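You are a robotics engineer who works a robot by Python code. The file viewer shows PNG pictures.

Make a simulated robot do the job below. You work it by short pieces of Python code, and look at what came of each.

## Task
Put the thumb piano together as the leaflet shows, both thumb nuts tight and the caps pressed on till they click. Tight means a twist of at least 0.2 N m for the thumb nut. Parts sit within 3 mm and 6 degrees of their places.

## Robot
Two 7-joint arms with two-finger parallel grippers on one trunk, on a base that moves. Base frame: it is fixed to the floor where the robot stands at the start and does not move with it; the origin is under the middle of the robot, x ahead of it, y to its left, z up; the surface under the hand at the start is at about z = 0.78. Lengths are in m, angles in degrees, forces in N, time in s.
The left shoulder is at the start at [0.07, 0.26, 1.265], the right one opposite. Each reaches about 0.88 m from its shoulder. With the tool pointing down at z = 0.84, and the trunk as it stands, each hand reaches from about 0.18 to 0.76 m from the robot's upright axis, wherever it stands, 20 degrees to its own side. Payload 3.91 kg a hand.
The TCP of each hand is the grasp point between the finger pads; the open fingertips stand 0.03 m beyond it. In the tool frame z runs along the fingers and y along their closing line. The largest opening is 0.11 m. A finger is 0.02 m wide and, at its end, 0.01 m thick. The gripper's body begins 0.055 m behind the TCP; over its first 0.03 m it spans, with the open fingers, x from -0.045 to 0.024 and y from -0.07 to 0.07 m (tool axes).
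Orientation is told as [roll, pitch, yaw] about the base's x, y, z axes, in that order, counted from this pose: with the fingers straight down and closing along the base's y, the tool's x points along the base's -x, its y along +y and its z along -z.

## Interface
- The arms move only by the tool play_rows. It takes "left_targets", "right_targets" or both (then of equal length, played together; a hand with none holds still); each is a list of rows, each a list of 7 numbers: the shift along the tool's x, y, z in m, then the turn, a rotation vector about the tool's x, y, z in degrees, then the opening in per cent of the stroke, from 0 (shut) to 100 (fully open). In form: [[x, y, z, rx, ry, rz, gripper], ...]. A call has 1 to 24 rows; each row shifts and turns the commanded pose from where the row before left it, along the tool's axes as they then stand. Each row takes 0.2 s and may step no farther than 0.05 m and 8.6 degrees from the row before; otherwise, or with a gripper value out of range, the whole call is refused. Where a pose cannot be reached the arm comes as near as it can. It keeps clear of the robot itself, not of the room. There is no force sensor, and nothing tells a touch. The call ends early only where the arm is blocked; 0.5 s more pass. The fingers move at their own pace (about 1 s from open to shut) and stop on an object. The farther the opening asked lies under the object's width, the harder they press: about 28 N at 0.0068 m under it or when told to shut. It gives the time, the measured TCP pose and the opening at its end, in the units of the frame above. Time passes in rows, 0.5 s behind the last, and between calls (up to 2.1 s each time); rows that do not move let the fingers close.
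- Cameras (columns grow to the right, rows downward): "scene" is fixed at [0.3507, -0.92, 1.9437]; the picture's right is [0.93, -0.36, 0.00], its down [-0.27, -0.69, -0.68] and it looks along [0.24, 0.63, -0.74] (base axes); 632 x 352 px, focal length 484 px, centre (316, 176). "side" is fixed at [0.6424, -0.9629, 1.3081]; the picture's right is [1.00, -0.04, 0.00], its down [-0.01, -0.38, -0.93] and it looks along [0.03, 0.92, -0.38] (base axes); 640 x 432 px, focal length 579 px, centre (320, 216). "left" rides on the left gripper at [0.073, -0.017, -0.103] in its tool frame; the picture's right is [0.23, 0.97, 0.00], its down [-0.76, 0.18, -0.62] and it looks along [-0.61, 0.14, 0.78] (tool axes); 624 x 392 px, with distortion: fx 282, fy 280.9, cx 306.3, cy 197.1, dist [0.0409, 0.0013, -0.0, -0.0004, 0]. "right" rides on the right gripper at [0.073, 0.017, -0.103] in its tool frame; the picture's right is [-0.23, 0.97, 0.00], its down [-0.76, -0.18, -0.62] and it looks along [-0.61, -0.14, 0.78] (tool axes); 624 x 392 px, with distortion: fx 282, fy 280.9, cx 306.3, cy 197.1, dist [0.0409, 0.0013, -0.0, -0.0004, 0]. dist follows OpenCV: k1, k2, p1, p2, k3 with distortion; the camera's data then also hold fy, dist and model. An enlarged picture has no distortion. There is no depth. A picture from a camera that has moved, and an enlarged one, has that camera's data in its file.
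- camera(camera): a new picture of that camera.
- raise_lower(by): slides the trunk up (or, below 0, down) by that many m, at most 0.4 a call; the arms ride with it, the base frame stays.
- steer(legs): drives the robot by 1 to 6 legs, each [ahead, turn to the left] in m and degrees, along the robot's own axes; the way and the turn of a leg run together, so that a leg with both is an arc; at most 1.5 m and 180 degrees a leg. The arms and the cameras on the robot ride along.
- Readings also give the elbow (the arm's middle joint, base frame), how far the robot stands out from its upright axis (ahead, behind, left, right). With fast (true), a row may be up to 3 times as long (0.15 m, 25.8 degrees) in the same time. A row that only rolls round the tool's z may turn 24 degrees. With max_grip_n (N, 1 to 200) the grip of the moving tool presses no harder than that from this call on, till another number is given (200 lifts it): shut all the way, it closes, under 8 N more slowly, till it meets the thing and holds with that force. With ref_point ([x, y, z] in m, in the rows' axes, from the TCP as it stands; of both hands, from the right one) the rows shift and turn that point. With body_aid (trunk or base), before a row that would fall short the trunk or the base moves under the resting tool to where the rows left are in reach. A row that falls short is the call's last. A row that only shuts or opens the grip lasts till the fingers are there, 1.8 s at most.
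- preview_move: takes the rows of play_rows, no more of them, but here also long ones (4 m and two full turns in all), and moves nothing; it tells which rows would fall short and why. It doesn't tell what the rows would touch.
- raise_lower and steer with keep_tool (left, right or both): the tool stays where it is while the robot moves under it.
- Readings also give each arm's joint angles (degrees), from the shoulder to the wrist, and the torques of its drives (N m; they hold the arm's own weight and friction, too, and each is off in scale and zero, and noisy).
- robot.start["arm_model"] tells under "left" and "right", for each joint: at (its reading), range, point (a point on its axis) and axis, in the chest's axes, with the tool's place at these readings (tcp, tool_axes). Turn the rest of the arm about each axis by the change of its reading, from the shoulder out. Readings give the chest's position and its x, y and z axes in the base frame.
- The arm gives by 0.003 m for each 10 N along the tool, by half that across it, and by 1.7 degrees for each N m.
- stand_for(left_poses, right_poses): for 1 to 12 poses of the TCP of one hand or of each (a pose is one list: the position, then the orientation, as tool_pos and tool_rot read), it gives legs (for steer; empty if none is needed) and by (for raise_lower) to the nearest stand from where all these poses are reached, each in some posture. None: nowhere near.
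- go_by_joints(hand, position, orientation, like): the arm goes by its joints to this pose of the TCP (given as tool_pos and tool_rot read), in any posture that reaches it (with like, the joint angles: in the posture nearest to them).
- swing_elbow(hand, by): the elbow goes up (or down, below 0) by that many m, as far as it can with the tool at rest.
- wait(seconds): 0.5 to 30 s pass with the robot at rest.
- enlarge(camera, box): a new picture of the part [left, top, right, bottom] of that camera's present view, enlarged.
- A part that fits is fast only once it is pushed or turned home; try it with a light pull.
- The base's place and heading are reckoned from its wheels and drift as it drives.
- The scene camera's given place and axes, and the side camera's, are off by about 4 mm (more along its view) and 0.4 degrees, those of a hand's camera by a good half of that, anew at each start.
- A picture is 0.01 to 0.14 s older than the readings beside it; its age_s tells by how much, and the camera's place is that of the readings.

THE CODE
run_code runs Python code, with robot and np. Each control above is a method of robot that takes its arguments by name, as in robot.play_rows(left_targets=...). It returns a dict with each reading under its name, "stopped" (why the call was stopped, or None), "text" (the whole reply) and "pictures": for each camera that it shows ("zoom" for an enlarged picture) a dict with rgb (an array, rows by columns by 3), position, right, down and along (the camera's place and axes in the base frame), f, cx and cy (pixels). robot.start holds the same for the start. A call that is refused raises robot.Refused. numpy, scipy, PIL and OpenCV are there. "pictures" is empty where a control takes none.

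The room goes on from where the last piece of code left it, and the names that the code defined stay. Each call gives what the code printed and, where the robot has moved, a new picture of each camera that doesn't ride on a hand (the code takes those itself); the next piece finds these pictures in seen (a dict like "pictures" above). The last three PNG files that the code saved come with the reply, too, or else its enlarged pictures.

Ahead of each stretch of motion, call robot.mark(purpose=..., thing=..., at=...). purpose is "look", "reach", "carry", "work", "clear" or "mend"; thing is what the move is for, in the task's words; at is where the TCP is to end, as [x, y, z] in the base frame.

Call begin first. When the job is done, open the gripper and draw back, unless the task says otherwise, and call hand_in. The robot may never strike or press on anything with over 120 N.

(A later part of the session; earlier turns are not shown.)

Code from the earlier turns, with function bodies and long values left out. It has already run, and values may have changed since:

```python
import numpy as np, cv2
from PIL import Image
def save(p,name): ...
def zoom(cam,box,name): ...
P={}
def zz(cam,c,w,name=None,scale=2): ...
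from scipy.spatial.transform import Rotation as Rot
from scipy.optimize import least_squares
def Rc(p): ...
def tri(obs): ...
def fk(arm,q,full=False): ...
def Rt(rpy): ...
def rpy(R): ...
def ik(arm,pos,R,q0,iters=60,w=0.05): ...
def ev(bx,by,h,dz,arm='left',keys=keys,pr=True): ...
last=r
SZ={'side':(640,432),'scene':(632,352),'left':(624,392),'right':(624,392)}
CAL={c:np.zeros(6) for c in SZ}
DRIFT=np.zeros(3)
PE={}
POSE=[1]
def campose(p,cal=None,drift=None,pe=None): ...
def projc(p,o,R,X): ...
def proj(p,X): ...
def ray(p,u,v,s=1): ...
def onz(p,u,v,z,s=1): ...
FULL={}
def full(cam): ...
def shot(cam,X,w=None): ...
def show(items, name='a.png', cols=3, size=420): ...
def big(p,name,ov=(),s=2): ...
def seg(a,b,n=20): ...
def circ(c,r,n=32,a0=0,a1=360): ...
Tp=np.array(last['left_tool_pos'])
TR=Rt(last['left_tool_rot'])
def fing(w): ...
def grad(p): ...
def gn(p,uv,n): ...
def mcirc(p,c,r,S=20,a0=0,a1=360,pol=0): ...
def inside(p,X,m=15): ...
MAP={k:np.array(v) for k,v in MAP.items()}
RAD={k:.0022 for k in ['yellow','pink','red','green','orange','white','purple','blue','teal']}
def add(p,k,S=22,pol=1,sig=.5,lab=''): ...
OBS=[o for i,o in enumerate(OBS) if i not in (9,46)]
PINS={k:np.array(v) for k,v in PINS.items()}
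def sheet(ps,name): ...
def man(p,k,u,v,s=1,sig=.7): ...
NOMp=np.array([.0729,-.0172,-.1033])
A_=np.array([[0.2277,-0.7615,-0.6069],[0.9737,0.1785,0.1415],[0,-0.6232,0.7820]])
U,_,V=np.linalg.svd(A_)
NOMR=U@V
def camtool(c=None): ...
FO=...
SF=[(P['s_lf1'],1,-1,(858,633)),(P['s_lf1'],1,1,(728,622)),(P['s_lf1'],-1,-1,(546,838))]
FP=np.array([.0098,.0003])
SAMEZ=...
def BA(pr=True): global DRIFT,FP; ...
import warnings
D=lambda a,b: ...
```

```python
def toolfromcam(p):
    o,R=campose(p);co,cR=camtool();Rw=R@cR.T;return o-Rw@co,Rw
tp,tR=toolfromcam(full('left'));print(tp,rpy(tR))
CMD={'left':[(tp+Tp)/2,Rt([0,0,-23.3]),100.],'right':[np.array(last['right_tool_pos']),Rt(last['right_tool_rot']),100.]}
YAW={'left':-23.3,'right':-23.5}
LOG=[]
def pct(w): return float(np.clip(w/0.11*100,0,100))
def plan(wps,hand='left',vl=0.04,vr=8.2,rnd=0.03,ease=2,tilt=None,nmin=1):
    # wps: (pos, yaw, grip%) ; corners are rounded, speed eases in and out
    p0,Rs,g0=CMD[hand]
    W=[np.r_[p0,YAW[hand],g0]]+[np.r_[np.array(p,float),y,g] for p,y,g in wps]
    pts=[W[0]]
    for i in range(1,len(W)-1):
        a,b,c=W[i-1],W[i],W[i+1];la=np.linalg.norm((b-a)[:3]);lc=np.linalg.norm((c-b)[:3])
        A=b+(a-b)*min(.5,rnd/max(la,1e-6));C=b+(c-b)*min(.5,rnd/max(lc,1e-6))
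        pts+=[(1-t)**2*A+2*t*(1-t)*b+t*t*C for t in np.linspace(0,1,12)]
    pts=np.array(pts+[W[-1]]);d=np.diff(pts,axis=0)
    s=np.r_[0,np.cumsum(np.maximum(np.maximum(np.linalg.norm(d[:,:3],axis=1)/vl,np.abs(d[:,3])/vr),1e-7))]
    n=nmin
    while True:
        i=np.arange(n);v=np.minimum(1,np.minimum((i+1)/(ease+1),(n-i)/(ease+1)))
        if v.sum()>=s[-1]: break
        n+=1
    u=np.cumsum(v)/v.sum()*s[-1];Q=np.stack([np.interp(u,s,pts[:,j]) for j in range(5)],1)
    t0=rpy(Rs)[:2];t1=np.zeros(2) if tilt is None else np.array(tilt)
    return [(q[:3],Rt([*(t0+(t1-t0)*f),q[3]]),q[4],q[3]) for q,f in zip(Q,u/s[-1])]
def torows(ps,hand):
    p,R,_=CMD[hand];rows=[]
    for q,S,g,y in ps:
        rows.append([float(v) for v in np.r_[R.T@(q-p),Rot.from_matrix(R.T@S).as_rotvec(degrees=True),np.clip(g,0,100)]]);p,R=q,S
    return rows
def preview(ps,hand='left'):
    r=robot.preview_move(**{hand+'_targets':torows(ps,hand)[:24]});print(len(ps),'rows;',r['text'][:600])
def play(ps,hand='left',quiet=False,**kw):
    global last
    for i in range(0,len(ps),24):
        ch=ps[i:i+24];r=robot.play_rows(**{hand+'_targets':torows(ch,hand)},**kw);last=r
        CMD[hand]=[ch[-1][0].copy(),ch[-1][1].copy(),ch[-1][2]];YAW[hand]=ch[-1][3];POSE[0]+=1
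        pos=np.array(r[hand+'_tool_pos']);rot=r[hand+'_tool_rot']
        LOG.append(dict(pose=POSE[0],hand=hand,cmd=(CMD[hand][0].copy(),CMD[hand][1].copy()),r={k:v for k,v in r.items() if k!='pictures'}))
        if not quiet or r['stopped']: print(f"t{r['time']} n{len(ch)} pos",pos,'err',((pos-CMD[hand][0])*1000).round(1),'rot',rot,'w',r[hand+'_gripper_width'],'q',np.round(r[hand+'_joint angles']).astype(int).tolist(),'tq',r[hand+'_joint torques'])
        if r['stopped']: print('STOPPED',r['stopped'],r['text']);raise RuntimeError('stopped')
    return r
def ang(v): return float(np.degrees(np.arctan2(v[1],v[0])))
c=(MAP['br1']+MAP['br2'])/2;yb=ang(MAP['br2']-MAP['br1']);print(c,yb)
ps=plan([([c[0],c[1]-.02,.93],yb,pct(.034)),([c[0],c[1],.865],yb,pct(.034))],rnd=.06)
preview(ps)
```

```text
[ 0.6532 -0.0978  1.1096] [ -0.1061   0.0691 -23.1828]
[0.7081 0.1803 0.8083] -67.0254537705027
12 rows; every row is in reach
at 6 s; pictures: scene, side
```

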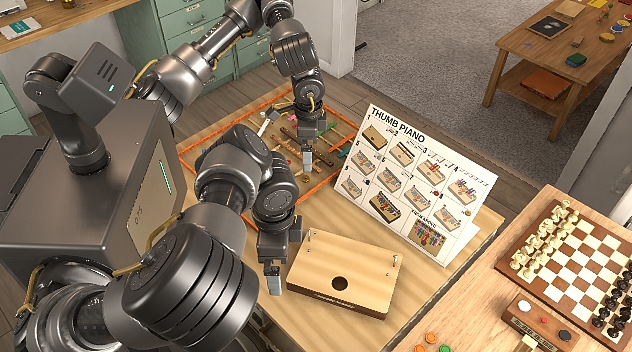

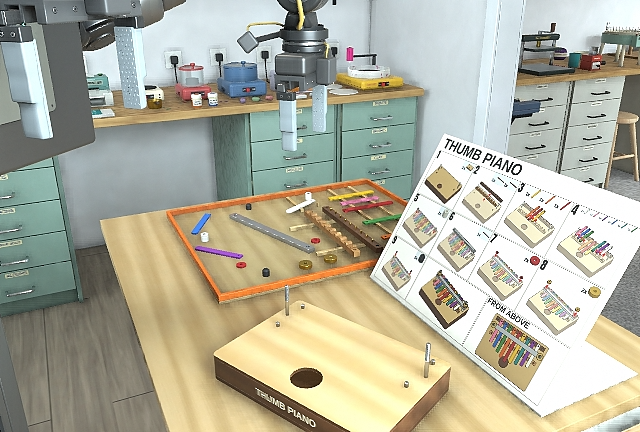

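```python
cb=(MAP['back1']+MAP['back2'])/2;ub=(MAP['back2']-MAP['back1']);ub/=np.linalg.norm(ub)
P['bk_l1']=shot('left',cb+ub*.06-[.02,0,0],130);P['bk_l2']=shot('left',cb-ub*.03-[.02,0,0],130);P['bk_s']=shot('side',cb-[.02,0,0])
big(P['bk_l1'],'a.png',[np.array([cb+ub*.0243*i+[0,0,.007] for i in range(-4,5)])]);big(P['bk_s'],'b.png',[np.array([cb+ub*.0243*i+[0,0,.007] for i in range(-4,5)])])
```

```text
at 6 s; pictures: a.png, b.png
```

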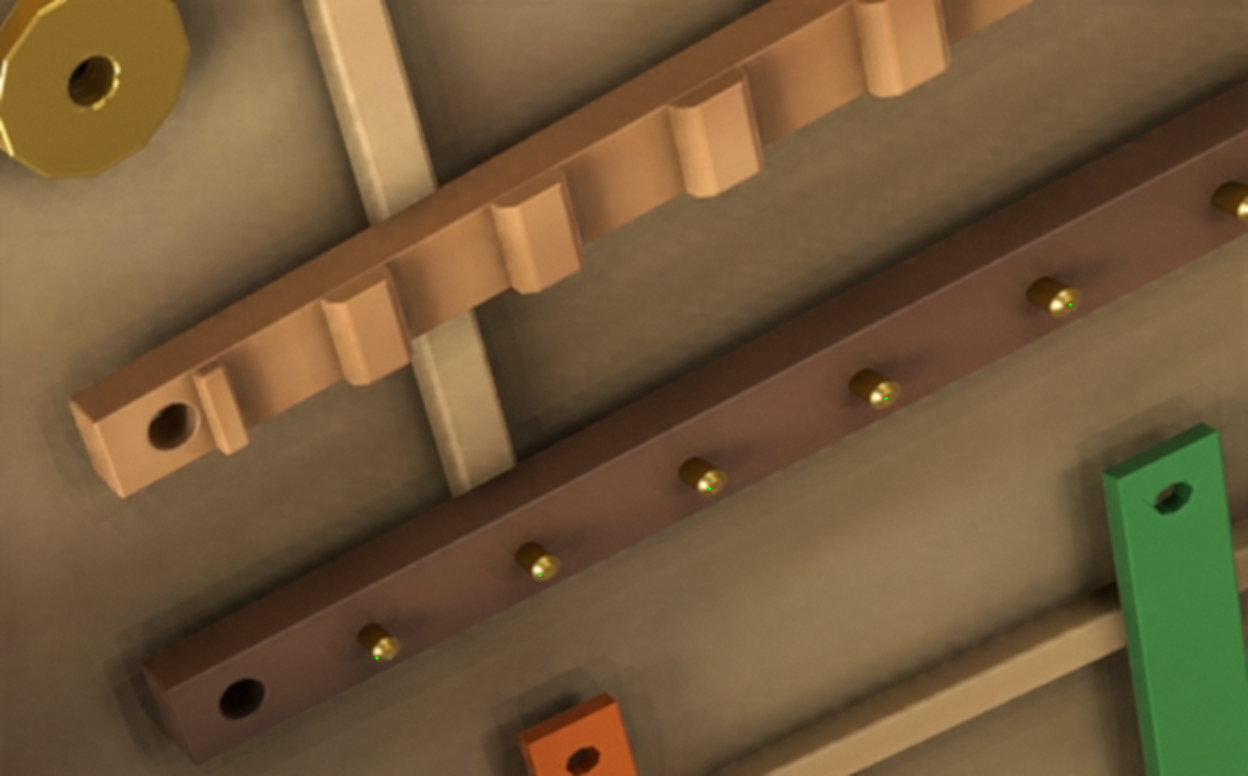

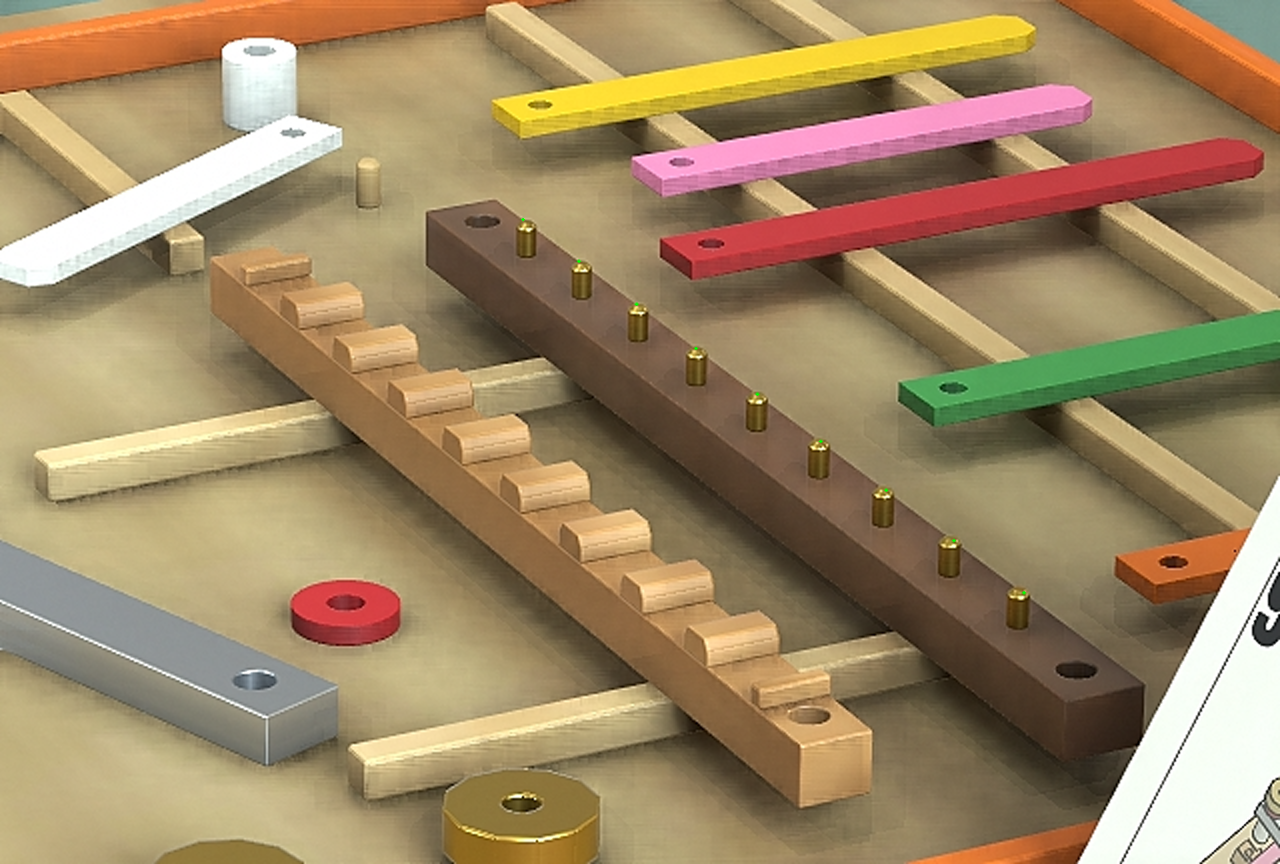

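```python
robot.mark(purpose='reach',thing='notched bridge',at=[float(c[0]),float(c[1]),0.8285])
play(ps)
def fuse():
    p=full('left');R=Rc(p);U,_,V=np.linalg.svd(R);R=U@V;R1=R@NOMR.T;p1=np.array(p['position'])-R1@NOMp
    r=LOG[-1]['r'];p2=np.array(r['left_tool_pos']);R2=Rt(r['left_tool_rot'])
    q=r['left_joint angles'];A=np.array(r['chest axes']).T
    print('cam',((p1-CMD['left'][0])*1000).round(1),rpy(R1).round(2),'tool',((p2-CMD['left'][0])*1000).round(1),rpy(R2).round(2))
fuse();print(last['text'])
p=full('left');big(p,'a.png',[np.array([MAP[k] for k in ['wa2','green','orange','bar2','red','nutB','teal']])[i:i+1] for i in range(7)])
```

```text
t9.4 n12 pos [0.7098 0.1792 0.8662] err [ 1.7 -1.1  1.2] rot [-0.3, 0.1, -66.7] w 0.034 q [90, 81, -120, 99, -61, -4, 63] tq [8.89, 1.48, 7.75, -0.96, -0.08, -0.18, 0.27]
cam [ 1.1 -1.2  2.4] [ -0.27   0.09 -66.82] tool [ 1.7 -1.1  1.2] [ -0.3   0.1 -66.7]
time: 9.4
left_tool_pos: [0.7098, 0.1792, 0.8662]
left_tool_rot: [-0.3, 0.1, -66.7]
left_gripper_width: 0.034
left_joint angles: [90.1, 81.2, -119.7, 99.0, -60.9, -4.2, 63.3]
left_joint torques: [8.89, 1.48, 7.75, -0.96, -0.08, -0.18, 0.27]
left_elbow: [0.5442, 0.2948, 1.2519]
right_tool_pos: [0.4617, -0.4554, 1.2236]
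right_tool_rot: [0.0, -0.1, -23.5]
right_gripper_width: 0.1099
right_joint angles: [136.2, 16.4, -100.5, 123.9, -65.7, 38.0, -158.3]
right_joint torques: [16.4, 0.41, 4.73, -3.94, 0.07, 0.31, 0.31]
right_elbow: [0.3258, -0.6586, 1.5301]
left joints allow a turn about the tool's z of: [230.0, -110.0]
trunk travel left (down, up): [-0.775, 0.165]
robot x, y, heading: [0.1509, -0.2228, -23.2]
stands out: [0.427, 0.284, 0.695, 0.407]
chest position: [0.1544, -0.2209, 1.2645]
chest axes: [[0.9178, -0.397, 0.0], [0.397, 0.9178, -0.0003], [0.0001, 0.0003, 1.0]]
at 9 s; pictures: scene, side, a.png
```

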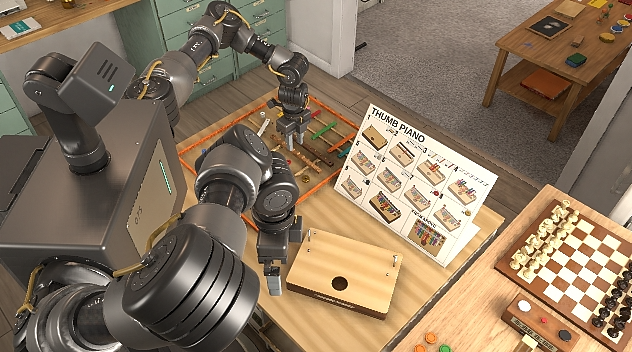

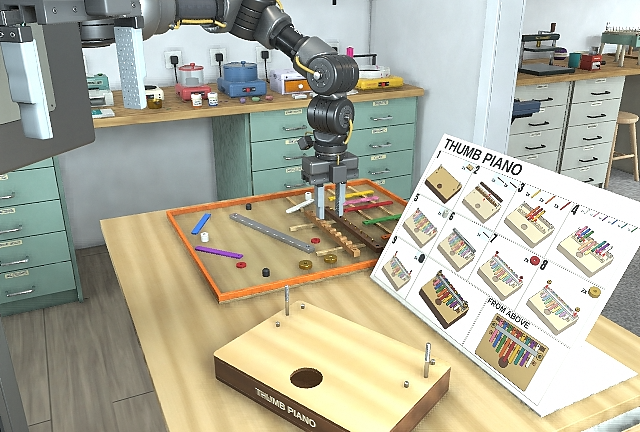

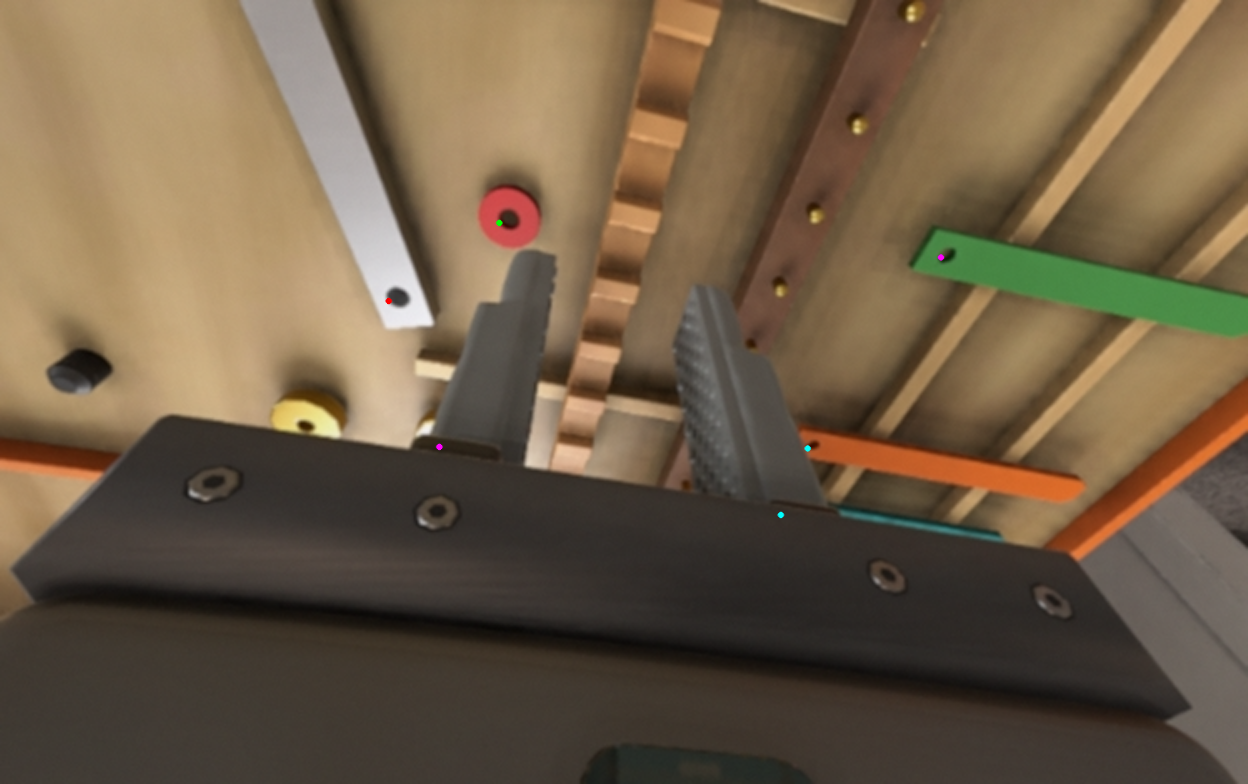

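```python
def setpose(p,t,R):
    p['position']=t+R@NOMp;C=R@NOMR;p['right'],p['down'],p['along']=C[:,0],C[:,1],C[:,2]
def meanR(*Rs): return Rot.from_matrix(np.array(Rs)).mean().as_matrix()
def fused(p,r):
    R=Rc(p);U,_,V=np.linalg.svd(R);R1=U@V@NOMR.T;p1=np.array(p['position'])-R1@NOMp
    return (p1+np.array(r['left_tool_pos']))/2,meanR(R1,Rt(r['left_tool_rot']))
FUS={}
FUS[1]=fused(FULL[('left',1)],dict(left_tool_pos=Tp,left_tool_rot=rpy(TR)))
FUS[0]=fused(P['left0'],robot.start)
FUS[2]=fused(FULL[('left',2)],last)
for p in list(P.values())+[o['p'] for o in OBS]+list(FULL.values()):
    if p['cam']=='left': setpose(p,*FUS[p['pose']])
def full(cam):
    k=(cam,POSE[0])
    if k not in FULL:
        p=robot.camera(camera=cam)['pictures'][cam];p['cam']=cam;p['pose']=POSE[0];FULL[k]=p
        if cam=='left': FUS[POSE[0]]=fused(p,last);setpose(p,*FUS[POSE[0]])
    return FULL[k]
def shot(cam,X,w=None):
    f=full(cam);c=proj(f,X)[0] if len(X)==3 else X
    p=zz(cam,c,w or SZ[cam][0]/6+1);p['cam']=cam;p['pose']=POSE[0]
    if cam=='left': setpose(p,*FUS[POSE[0]])
    return p
items=[]
for k in ['wa2','green','orange','bar2','nutA']: add(shot('left',MAP[k]),k,45,sig=.8)
show(items,'a.png',8,150);items=[]
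P['lf2']=shot('left',(308,170),150);tp,tR=toolfromcam(full('left'));F=fing(.034)@tR.T+tp
big(P['lf2'],'b.png',[F]);P['s_lf2']=shot('side',tp+[0,0,-.02],70);big(P['s_lf2'],'c.png',[F])
```

```text
at 9 s; pictures: a.png, b.png, c.png
```

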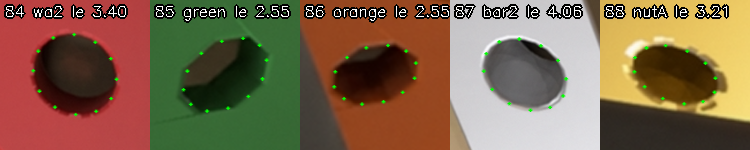

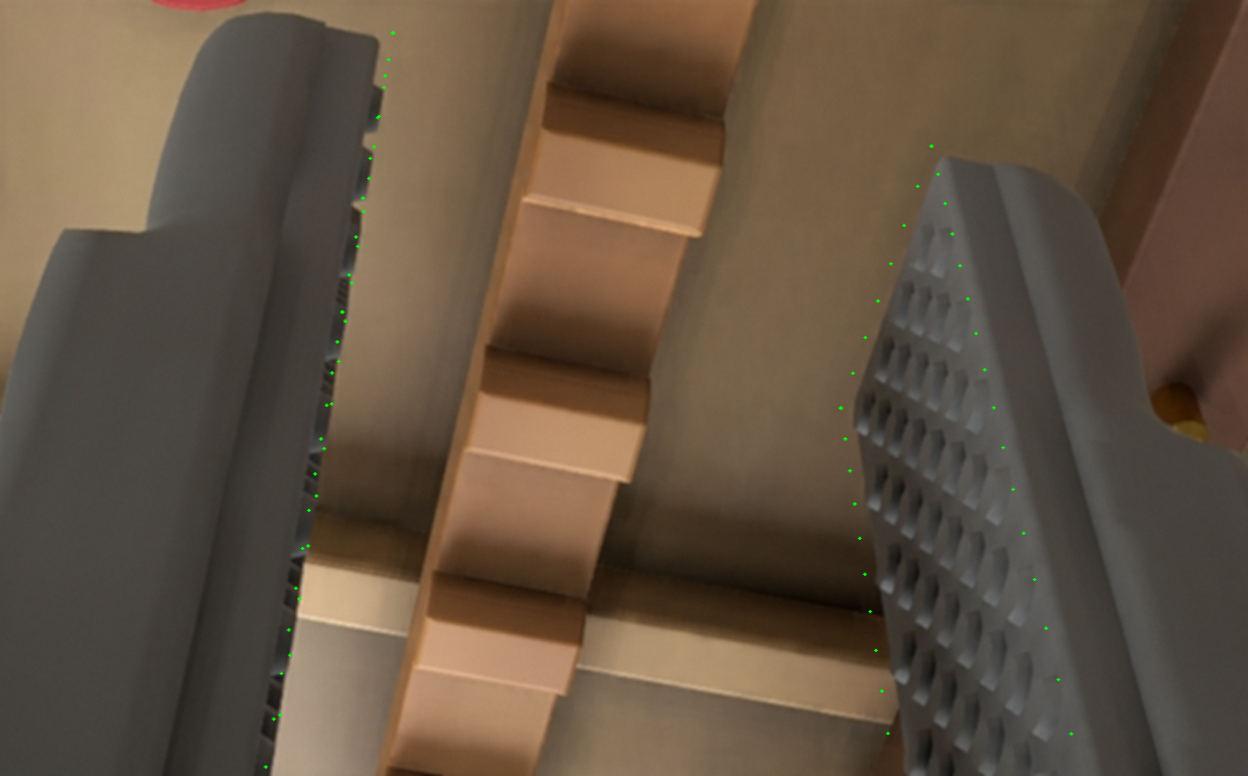

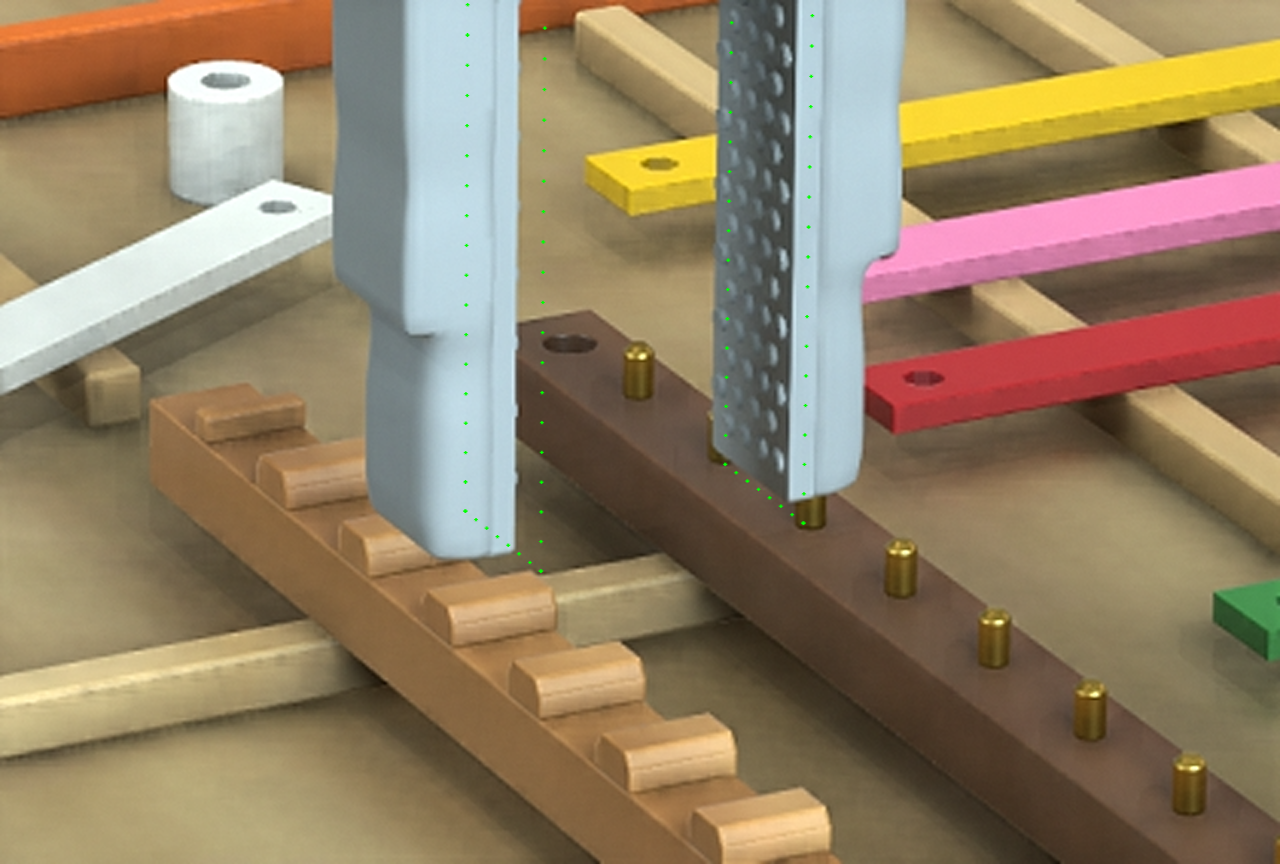

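```python
FO+=[(P['lf2'],-1,.034,'c',1,(380,37)),(P['lf2'],1,.034,'c',1,(944,155)),(P['lf2'],1,.034,'c',-1,(853,414))]
SF=[(p,s,sx,u,.1099) for p,s,sx,u in SF]+[(P['s_lf2'],-1,-1,(514,552),.034),(P['s_lf2'],1,-1,(789,502),.034),(P['s_lf2'],1,1,(714,440),.034)]
def BA(pr=True,free=True):
    global DRIFT,FP
    ks=sorted({o['k'] for o in OBS});pes=sorted({(o['p']['cam'],o['p']['pose']) for o in OBS if o['p']['cam'] in('left','right')}|{('left',s[0]['pose']) for s in SF});cams=list(SZ)
    x0=np.concatenate([CAL[c] for c in cams]+[DRIFT,FP]+[PE.get(k,np.zeros(6)) for k in pes]+[MAP[k] for k in ks])
    G={}
    for i,o in enumerate(OBS):
        p=o['p'];k=(p['cam'],p['pose'] if p['cam'] in('left','right') else 0);G.setdefault(k,[]).append(i)
    ki=np.array([ks.index(o['k']) for o in OBS]);F_=np.array([o['p']['f'] for o in OBS]);N_=np.array([(o['u']-[o['p']['cx'],o['p']['cy']])/o['p']['f'] for o in OBS]);SG=np.array([o['sig'] for o in OBS]);M0=np.array([MAP[k] for k in ks])
    def un(x):
        cal={c:x[6*i:6*i+6] for i,c in enumerate(cams)};i=29
        pe={k:x[i+6*j:i+6*j+6] for j,k in enumerate(pes)};i+=6*len(pes)
        return cal,x[24:27],x[27:29],pe,x[i:].reshape(-1,3)
    def res(x,parts=False):
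        cal,dr,fp,pe,M=un(x);cp={}
        def cpo(p):
            k=(p['cam'],p['pose'] if p['cam'] in('left','right') else 0)
            if k not in cp: cp[k]=campose(p,cal,dr,pe)
            return cp[k]
        r1=np.zeros((len(OBS),2))
        for k,ii in G.items():
            o,R=cpo(OBS[ii[0]]['p']);Y=(M[ki[ii]]-o)@R;r1[ii]=(Y[:,:2]/Y[:,2:]-N_[ii])*(F_[ii]/SG[ii])[:,None]
        r1=r1.ravel();r=[];co,cR=camtool(cal['left'])
        for p,s,w,kind,sx,u in FO:
            u=np.array(u)/2;a=projc(p,co,cR,[[sx*fp[0],s*(w/2+fp[1]),.03],[sx*fp[0],s*(w/2+fp[1]),0]])
            if kind=='c': r.append((a[0]-u)/1.)
            else: t=a[1]-a[0];r.append([np.cross(t/np.linalg.norm(t),u-a[0])/1.])
        for p,s,sx,u,w in SF:
            o,R=cpo(FULL[('left',p['pose'])]);Rw=R@cR.T;tw=o-Rw@co
            r.append((projc(p,*cpo(p),tw+Rw@[sx*fp[0],s*(w/2+fp[1]),.03])[0]-np.array(u)/2)/1.2)
        r2=np.concatenate(r);r=[]
        for c in cams: r.append(cal[c]/(np.array([.003,.003,.005,.005,.005,.005]) if c in('side','scene') else np.array([.002]*3+[.003]*3)))
        r.append(dr/[.005,.005,.008]);r.append((fp-[.0098,.0003])/[.0005,.0003])
        for k in pes: r.append(pe[k]/np.array([.0007]*3+[.0017]*3))
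        for g in SAMEZ:
            z=np.array([M[ks.index(k),2] for k in g if k in ks]);r.append((z-z.mean())/.0001)
        r.append((M-M0).ravel()/.02)
        return (r1,r2) if parts else np.concatenate([r1,r2]+r)
    s=least_squares(res,x0,x_scale=1e-3,loss='soft_l1',f_scale=2.,max_nfev=25)
    cal,DRIFT,FP,pe,M=un(s.x);CAL.update(cal);PE.update(pe);MAP.update({k:M[i].copy() for i,k in enumerate(ks)});r1,r2=res(s.x,True)
    if pr:
        print('rms',r1.std().round(2),'fing',r2.round(1),'FP',FP,'drift',DRIFT)
        for c in cams: print(c,(CAL[c][:3]*1000).round(1),np.degrees(CAL[c][3:]).round(2))
        for k in pes: print(k,(PE[k][:3]*1000).round(1),np.degrees(PE[k][3:]).round(2))
        print('outliers',[(i,o['k'],o['p']['cam'],o['p']['pose'],r.round(1).tolist()) for i,(o,r) in enumerate(zip(OBS,r1.reshape(-1,2))) if np.abs(r).max()>2.5])
BA()
def where():
    tp,tR=toolfromcam(full('left'));print('tool',tp,rpy(tR).round(2),'minus cmd',((tp-CMD['left'][0])*1000).round(2));return tp,tR
tp,tR=where();print((MAP['br1']+MAP['br2'])/2,ang(MAP['br2']-MAP['br1']),MAP['pinFL'],MAP['pinFR'])
```

```text
rms 0.3 fing [ 0.3 -0.2 -0.1  0.7  1.6 -0.2 -0.4  2.7 -0.3 -0.2  0.2  0.1 -0.6  0.3  0.4 -2.7  0.5 -0.5  0.2 -1.  -0.8  0.4 -0.1 -0.1 -0.4  0.  -0.7  2.2] FP [0.0097 0.0008] drift [ 0.0002 -0.0005 -0.003 ]
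side [ 0.3 -1.4  1.7] [-0.09  0.22  0.15]
scene [ 0.8 -0.9 -4.3] [ 0.16  0.19 -0.09]
left [-1.2 -0.2  1.9] [ 0.04 -0.04  0.31]
right [ 0.5  1.2 -0.8] [-0.02  0.24  0.09]
('left', 0) [ 0.  -0.1 -0.2] [ 0.    0.01 -0.05]
('left', 1) [-0.3 -0.1 -0.4] [-0.03 -0.03  0.03]
('left', 2) [0.1 0.1 0.4] [0.01 0.05 0.01]
('right', 0) [-0.1  0.1  0.3] [ 0.06 -0.03  0.06]
('right', 1) [ 0.1 -0.1 -0.1] [ 0.01  0.01 -0.04]
outliers []
tool [0.7096 0.1793 0.8672] [ -0.33   0.12 -66.75] minus cmd [ 1.45 -0.98  2.21]
[0.7106 0.1818 0.8055] -67.02847675831086 [ 0.6086 -0.2152  0.8288] [ 0.777  -0.362   0.8288]
at 9 s; pictures: none, as the robot has not moved
```

```python
OFF=dict(p=np.zeros(3),r=np.zeros(3))
def wrap(a): return (a+180)%360-180
def setoff(tp,tR):
    OFF['p']=tp-CMD['left'][0];OFF['r']=wrap(rpy(tR)-rpy(CMD['left'][1]))
def go(wps,tilt=(0,0),**kw):
    return plan([(np.array(p,float)-OFF['p'],y-OFF['r'][2],g) for p,y,g in wps],tilt=np.array(tilt)-OFF['r'][:2],**kw)
def grip(g,n=1,hand='left'): return [(CMD[hand][0].copy(),CMD[hand][1].copy(),g,YAW[hand])]*n
def after(ps,g,n=1): return ps+[(ps[-1][0],ps[-1][1],g,ps[-1][3])]*n
def mark(pu,th,at): robot.mark(purpose=pu,thing=th,at=[float(v) for v in at])
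setoff(tp,tR)
c=(MAP['br1']+MAP['br2'])/2;yb=ang(MAP['br2']-MAP['br1']);G=np.array([c[0],c[1],c[2]-.0095+.03])
ps=go([(G+[0,0,.02],yb,pct(.034)),(G,yb,pct(.034))],vl=.015,ease=1)
play(after(ps,0),max_grip_n=20)
items=[]
for k in ['wa2','green']: add(shot('left',MAP[k]),k,30,sig=.8)
tp,tR=toolfromcam(full('left'));F=fing(last['left_gripper_width'])@tR.T+tp
P['g1']=shot('side',tp+[0,0,-.02]);big(P['g1'],'a.png',[F]);big(full('left'),'b.png',[F])
```

```text
t11.6 n5 pos [0.7108 0.1818 0.8256] err [ 1.6 -1.   1.8] rot [0.2, -0.1, -67.3] w 0.0139 q [83, 78, -121, 95, -52, -5, 62] tq [8.85, 2.87, 7.02, -1.38, -0.04, -0.12, 0.29]
at 12 s; pictures: scene, side, a.png, b.png
```

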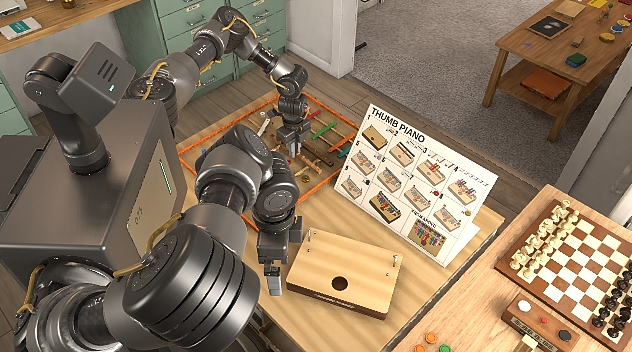

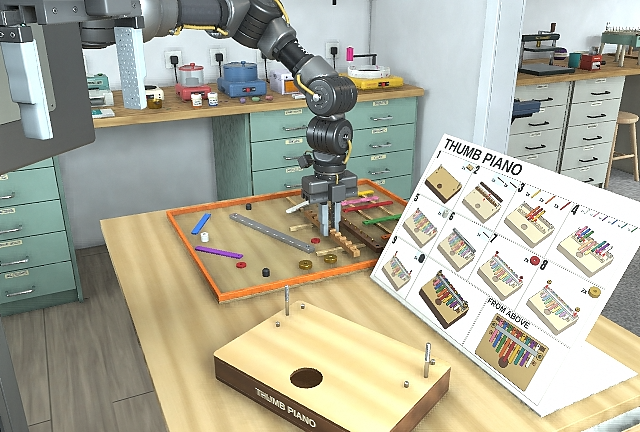

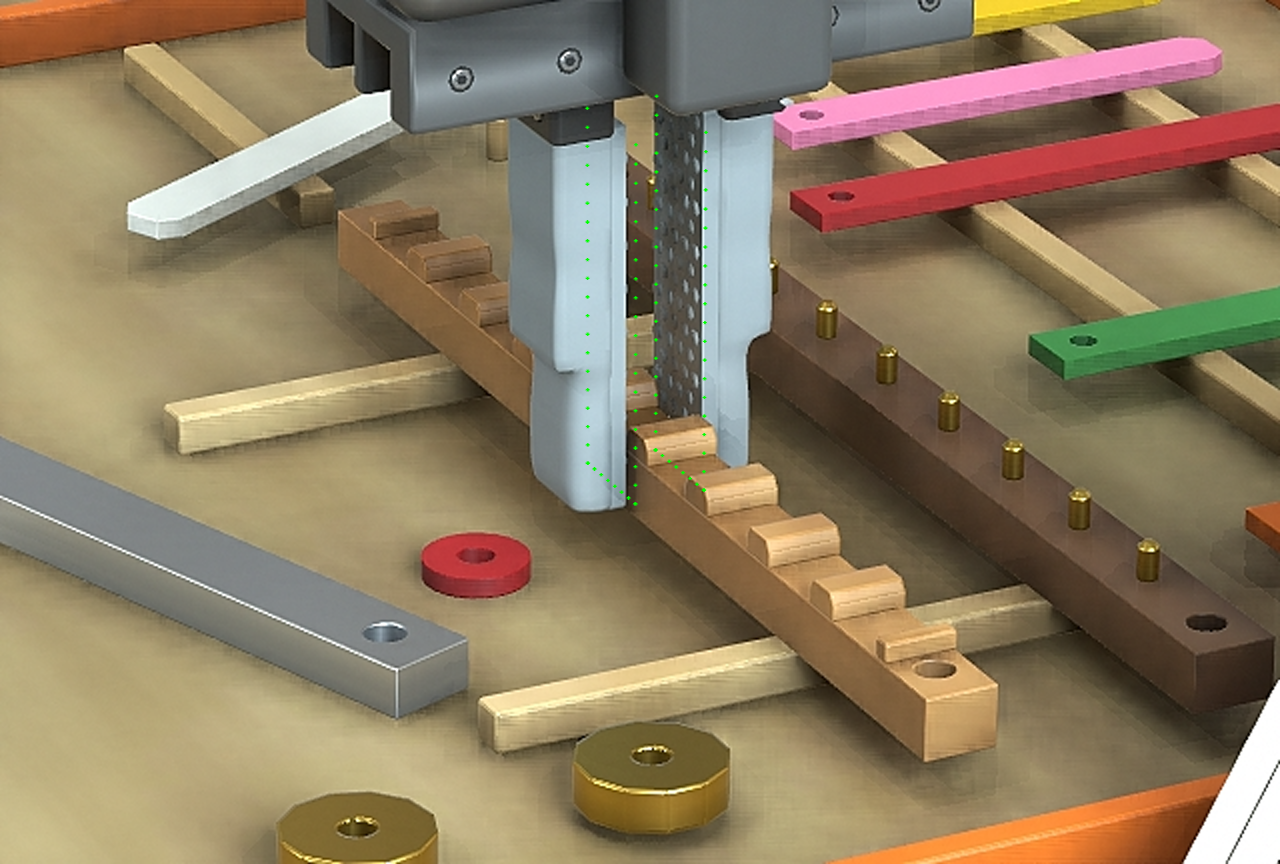

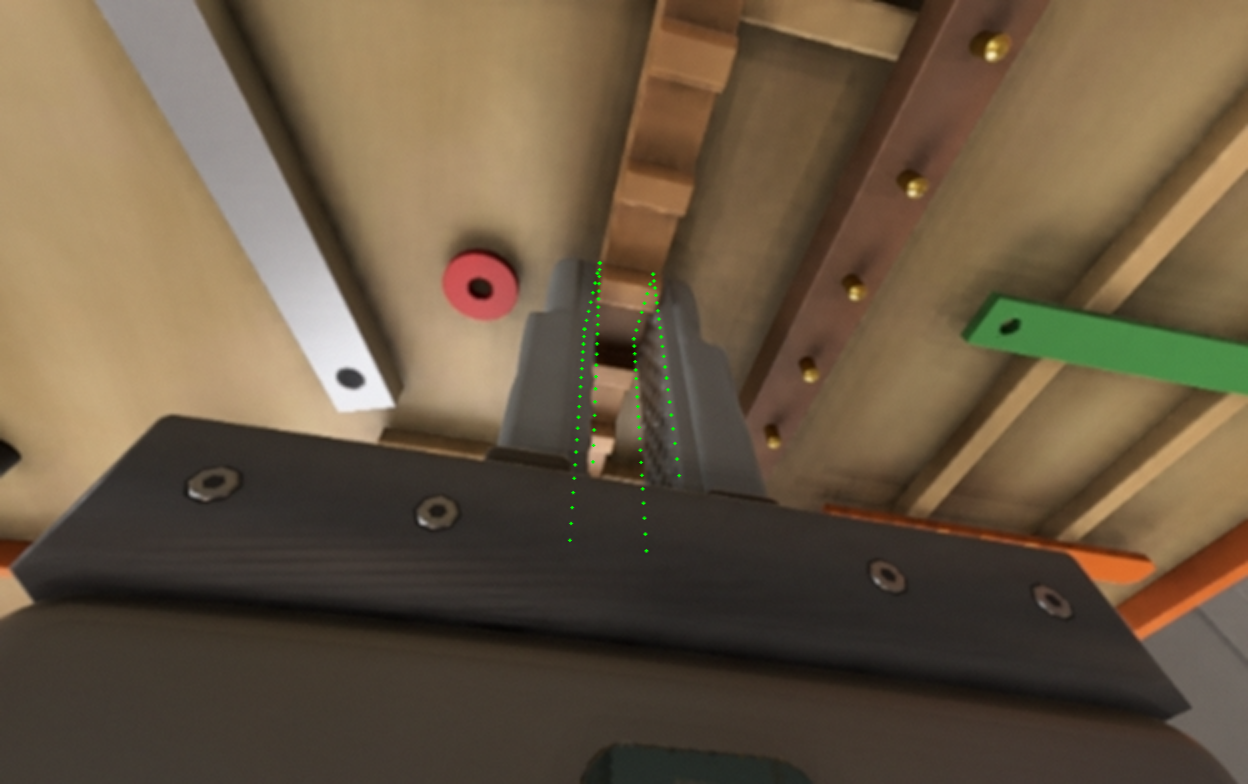

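```python
T=(MAP['pinFL']+MAP['pinFR'])/2;yT=ang(MAP['pinFR']-MAP['pinFL']);print(T,yT)
ps=go([([G[0],G[1],.935],yb,0),([T[0],T[1],.94],yT,0),([T[0],T[1],.867],yT,0)],rnd=.04)
preview(ps)
mark('carry','notched bridge',[T[0],T[1],.855])
play(ps);fuse()
P['h1L']=shot('side',MAP['pinFL']+[0.01,0,.01]);P['h1R']=shot('side',MAP['pinFR']+[0,0,.01])
big(full('left'),'a.png',[MAP[k] for k in ['hole','pinFL','studL','pinBL','pinBR']]);big(P['h1L'],'b.png');big(P['h1R'],'c.png')
```

```text
[ 0.6928 -0.2886  0.8288] -41.08411693138444
18 rows; every row is in reach
t15.9 n18 pos [ 0.6917 -0.2889  0.8644] err [ 0.3 -1.3 -0.4] rot [0.5, -0.2, -41.2] w 0.0139 q [86, 18, -112, 90, -67, -5, 145] tq [20.95, 1.63, 8.19, -0.58, -0.02, -0.14, 0.24]
cam [ 0.  -1.   0.4] [  0.45  -0.19 -41.24] tool [ 0.3 -1.3 -0.4] [  0.5  -0.2 -41.2]
at 16 s; pictures: scene, side, a.png, b.png, c.png
```

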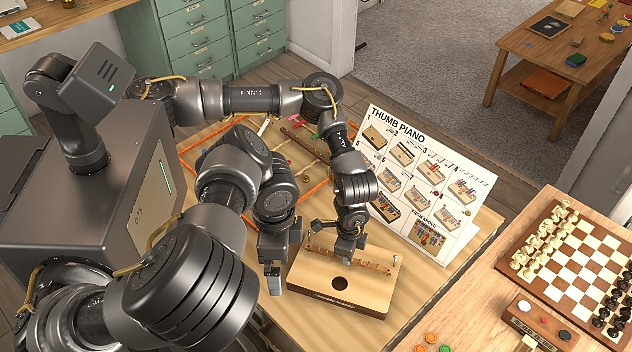

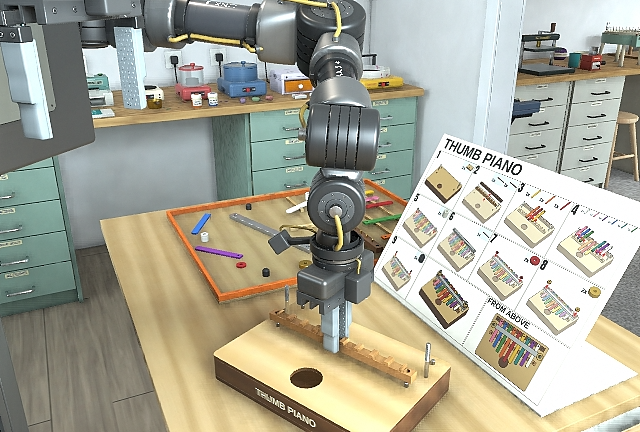

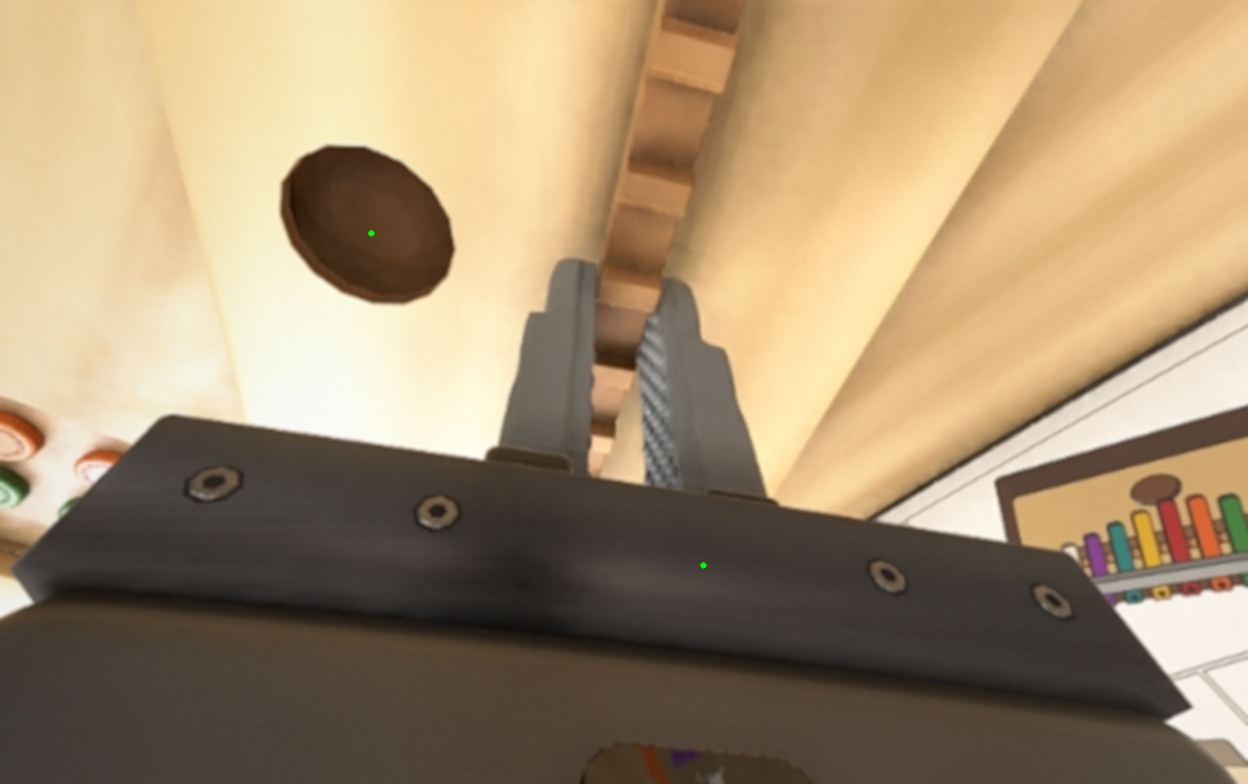

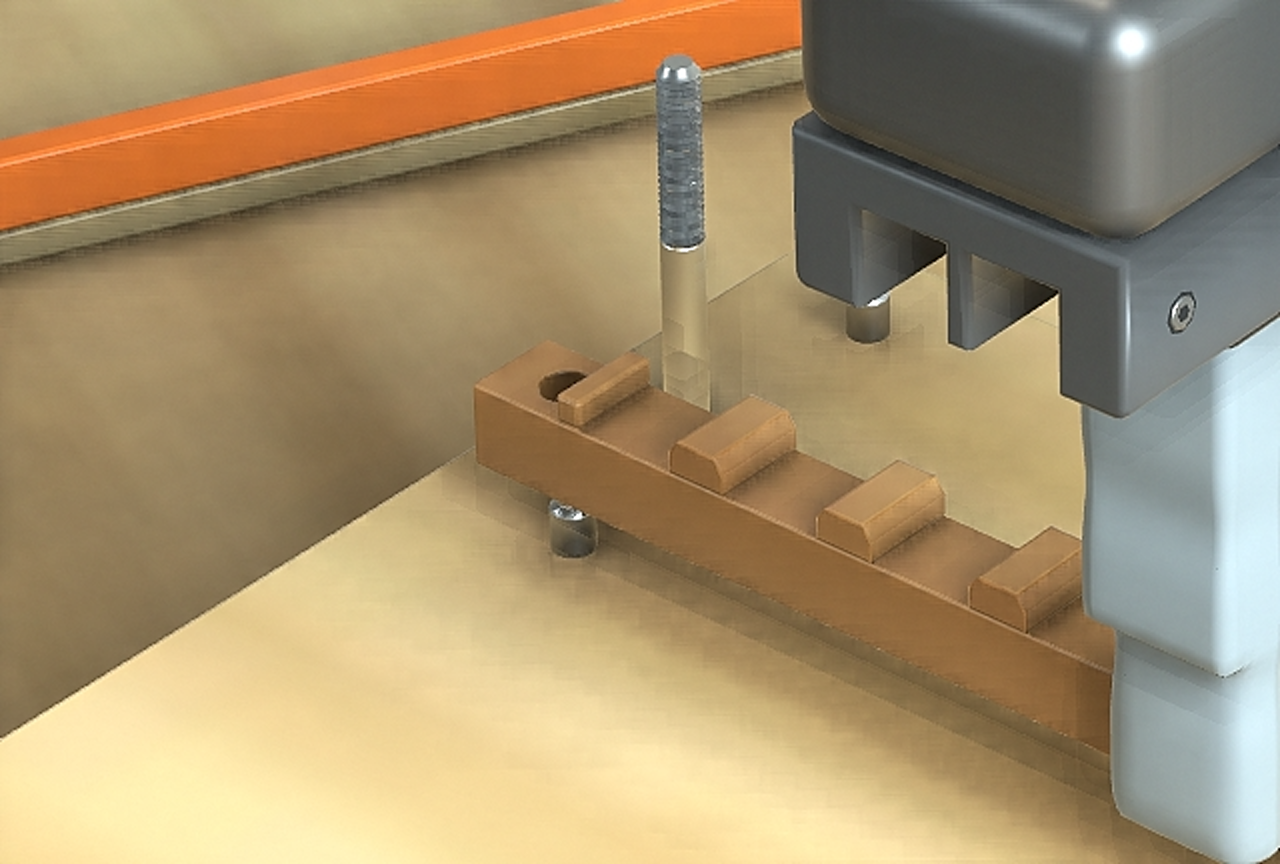

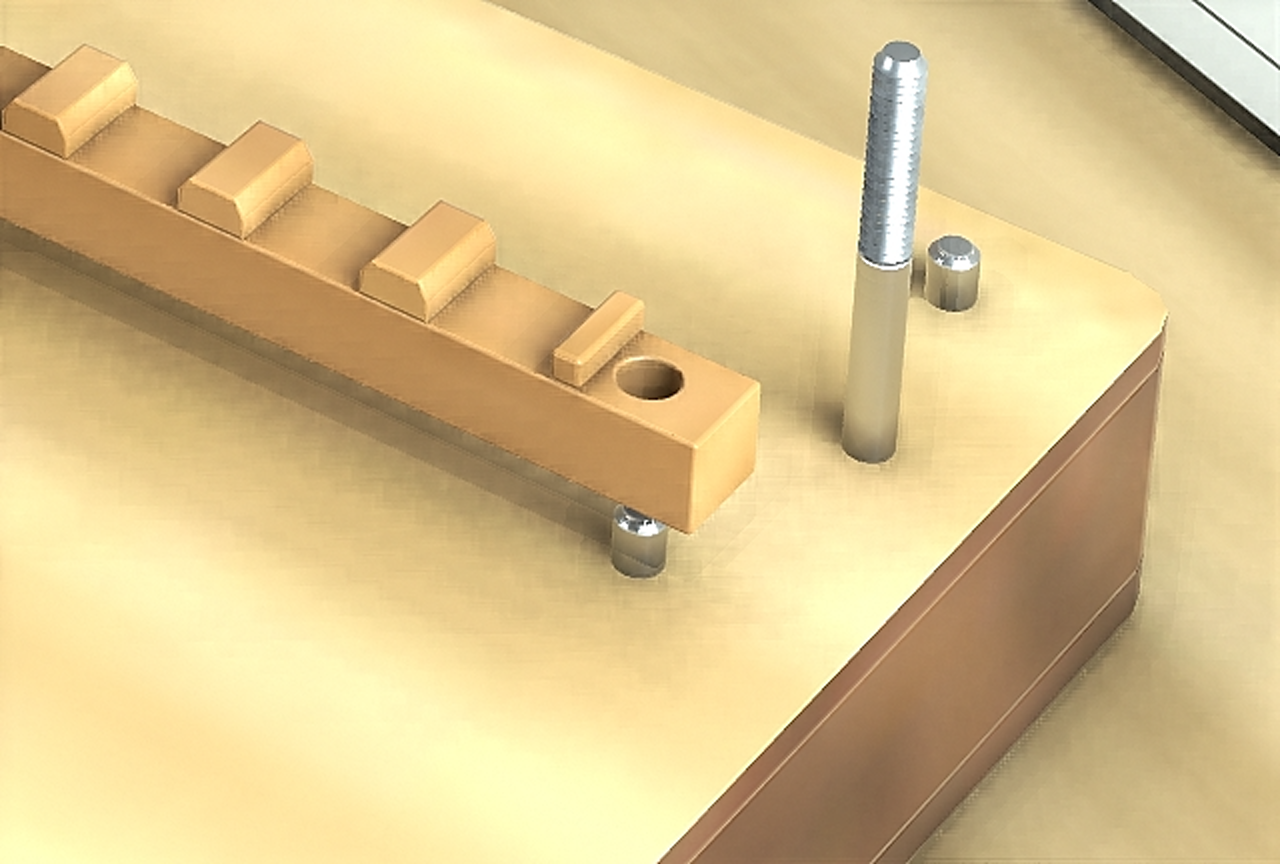

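```python
def efit(model,x0,pics,Ss=(10,5,2.5),prior=None,pr=True,thr=1.2):
    # model(x,p) -> list of polylines (N x 3); fits x to the nearest strong edges
    x=np.array(x0,float);x00=x.copy()
    for S in Ss:
        data=[]
        for p in pics:
            L=model(x,p);o,R=campose(p);uv=[projc(p,o,R,l) for l in L];t=np.vstack([np.gradient(u,axis=0) for u in uv]);uv=np.vstack(uv)
            n=np.stack([t[:,1],-t[:,0]],1);n/=np.linalg.norm(n,axis=1)[:,None]+1e-9
            s=np.arange(-S,S+.01,.25);Q=uv[:,None]+s[None,:,None]*n[:,None]
            m=np.linalg.norm(gn(p,Q,n[:,None]),axis=-1);mm=m*(1-.5*(s/S)**2);j=mm.argmax(1);i=np.arange(len(j))
            for _ in range(6):
                j=np.where(m[i,np.minimum(j+1,len(s)-1)]>m[i,j],np.minimum(j+1,len(s)-1),np.where(m[i,np.maximum(j-1,0)]>m[i,j],np.maximum(j-1,0),j))
            H,W=p['rgb'].shape[:2];ok=(m[i,j]>thr)&(j>0)&(j<len(s)-1)&(uv[:,0]>3)&(uv[:,0]<W-3)&(uv[:,1]>3)&(uv[:,1]<H-3)
            data.append((p,o,R,Q[i,j],n,ok))
        def res(x):
            r=[np.sum((projc(p,o,R,np.vstack(model(x,p)))-q)*n,1)[ok] for p,o,R,q,n,ok in data]
            return np.concatenate(r+([(x-x00)/np.array(prior)*.7] if prior is not None else []))
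        s=least_squares(res,x,x_scale=1e-3,loss='cauchy',f_scale=max(.6,S/5));x=s.x
    if pr: print('efit n',len(s.fun),'med',np.median(np.abs(s.fun)).round(2),'in1px',(np.abs(s.fun)<1).mean().round(2))
    return x
def frame(x):
    return np.array(x[:3]),Rot.from_euler('ZY',[x[3],x[4]]).as_matrix()
def barmodel(half,end,W=.014,H=.012,rh=.0034,arc=(0,360),zone=(.07,)):
    def m(x,p):
        c,R=frame(x);e=x[5];W_=x[6];H_=x[7];L=[]
        s=p['end'];a=s*zone[0];b=s*e
        L+=[seg([a,-W_/2,0],[b*.99,-W_/2,0],25),seg([a,-W_/2,-H_],[b*.99,-W_/2,-H_],25),seg([b,-W_/2*.8,0],[b,W_/2*.8,0],14),seg([s*(half-.002),W_/2,0],[b*.995,W_/2,0],8),seg([b,-W_/2,-.1*H_],[b,-W_/2,-.9*H_],10)]
        if s>0: L+=[seg([b,-W_/2*.8,-H_],[b,W_/2*.8,-H_],14),circ([half,0,0],rh,24)]
        else: L+=[circ([-half,0,0],rh,14,*arc)]
        return [l@R.T+c for l in L]
    return m
def endpics(L,Rr):
    out=[]
    for cam in('side','scene'):
        for s,X in((-1,L),(1,Rr)):
            p=shot(cam,X);p['end']=s;out.append(p)
    return out
pics=endpics(MAP['pinFL']+[0.01,0,.01],MAP['pinFR']+[0,0,.01])
half=D('br1','br2')/2;m=barmodel(half,0,arc=(90,270))
x=efit(m,[T[0],T[1],T[2]+.016,np.radians(yT),0,half+.009,.014,.012],pics,(8,5,2.5,2),prior=[.01,.01,.01,.05,.05,.002,.001,.001]);print(x,np.degrees(x[3:5]))
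def holes(x,half,dz=0):
    c,R=frame(x);return c+R@[-half,0,dz],c+R@[half,0,dz]
hl,hr=holes(x,half,-x[7]);print('L',(hl-MAP['pinFL'])*1000,'R',(hr-MAP['pinFR'])*1000)
show([(p,(hl if p['end']<0 else hr),100 if p['cam']=='side' else 55,[np.vstack(m(x,p)),circ(MAP['pinFL' if p['end']<0 else 'pinFR']-[0,0,.0068],.003,12)],p['cam']) for p in pics],'a.png',2,500)
```

```text
efit n 437 med 0.26 in1px 0.86
[ 0.6925 -0.2889  0.8458 -0.717  -0.0029  0.1215  0.014   0.0112] [-41.0813  -0.1674]
L [-0.4667 -0.195   5.448 ] R [-0.0443 -0.5488  6.109 ]
at 16 s; pictures: a.png
```

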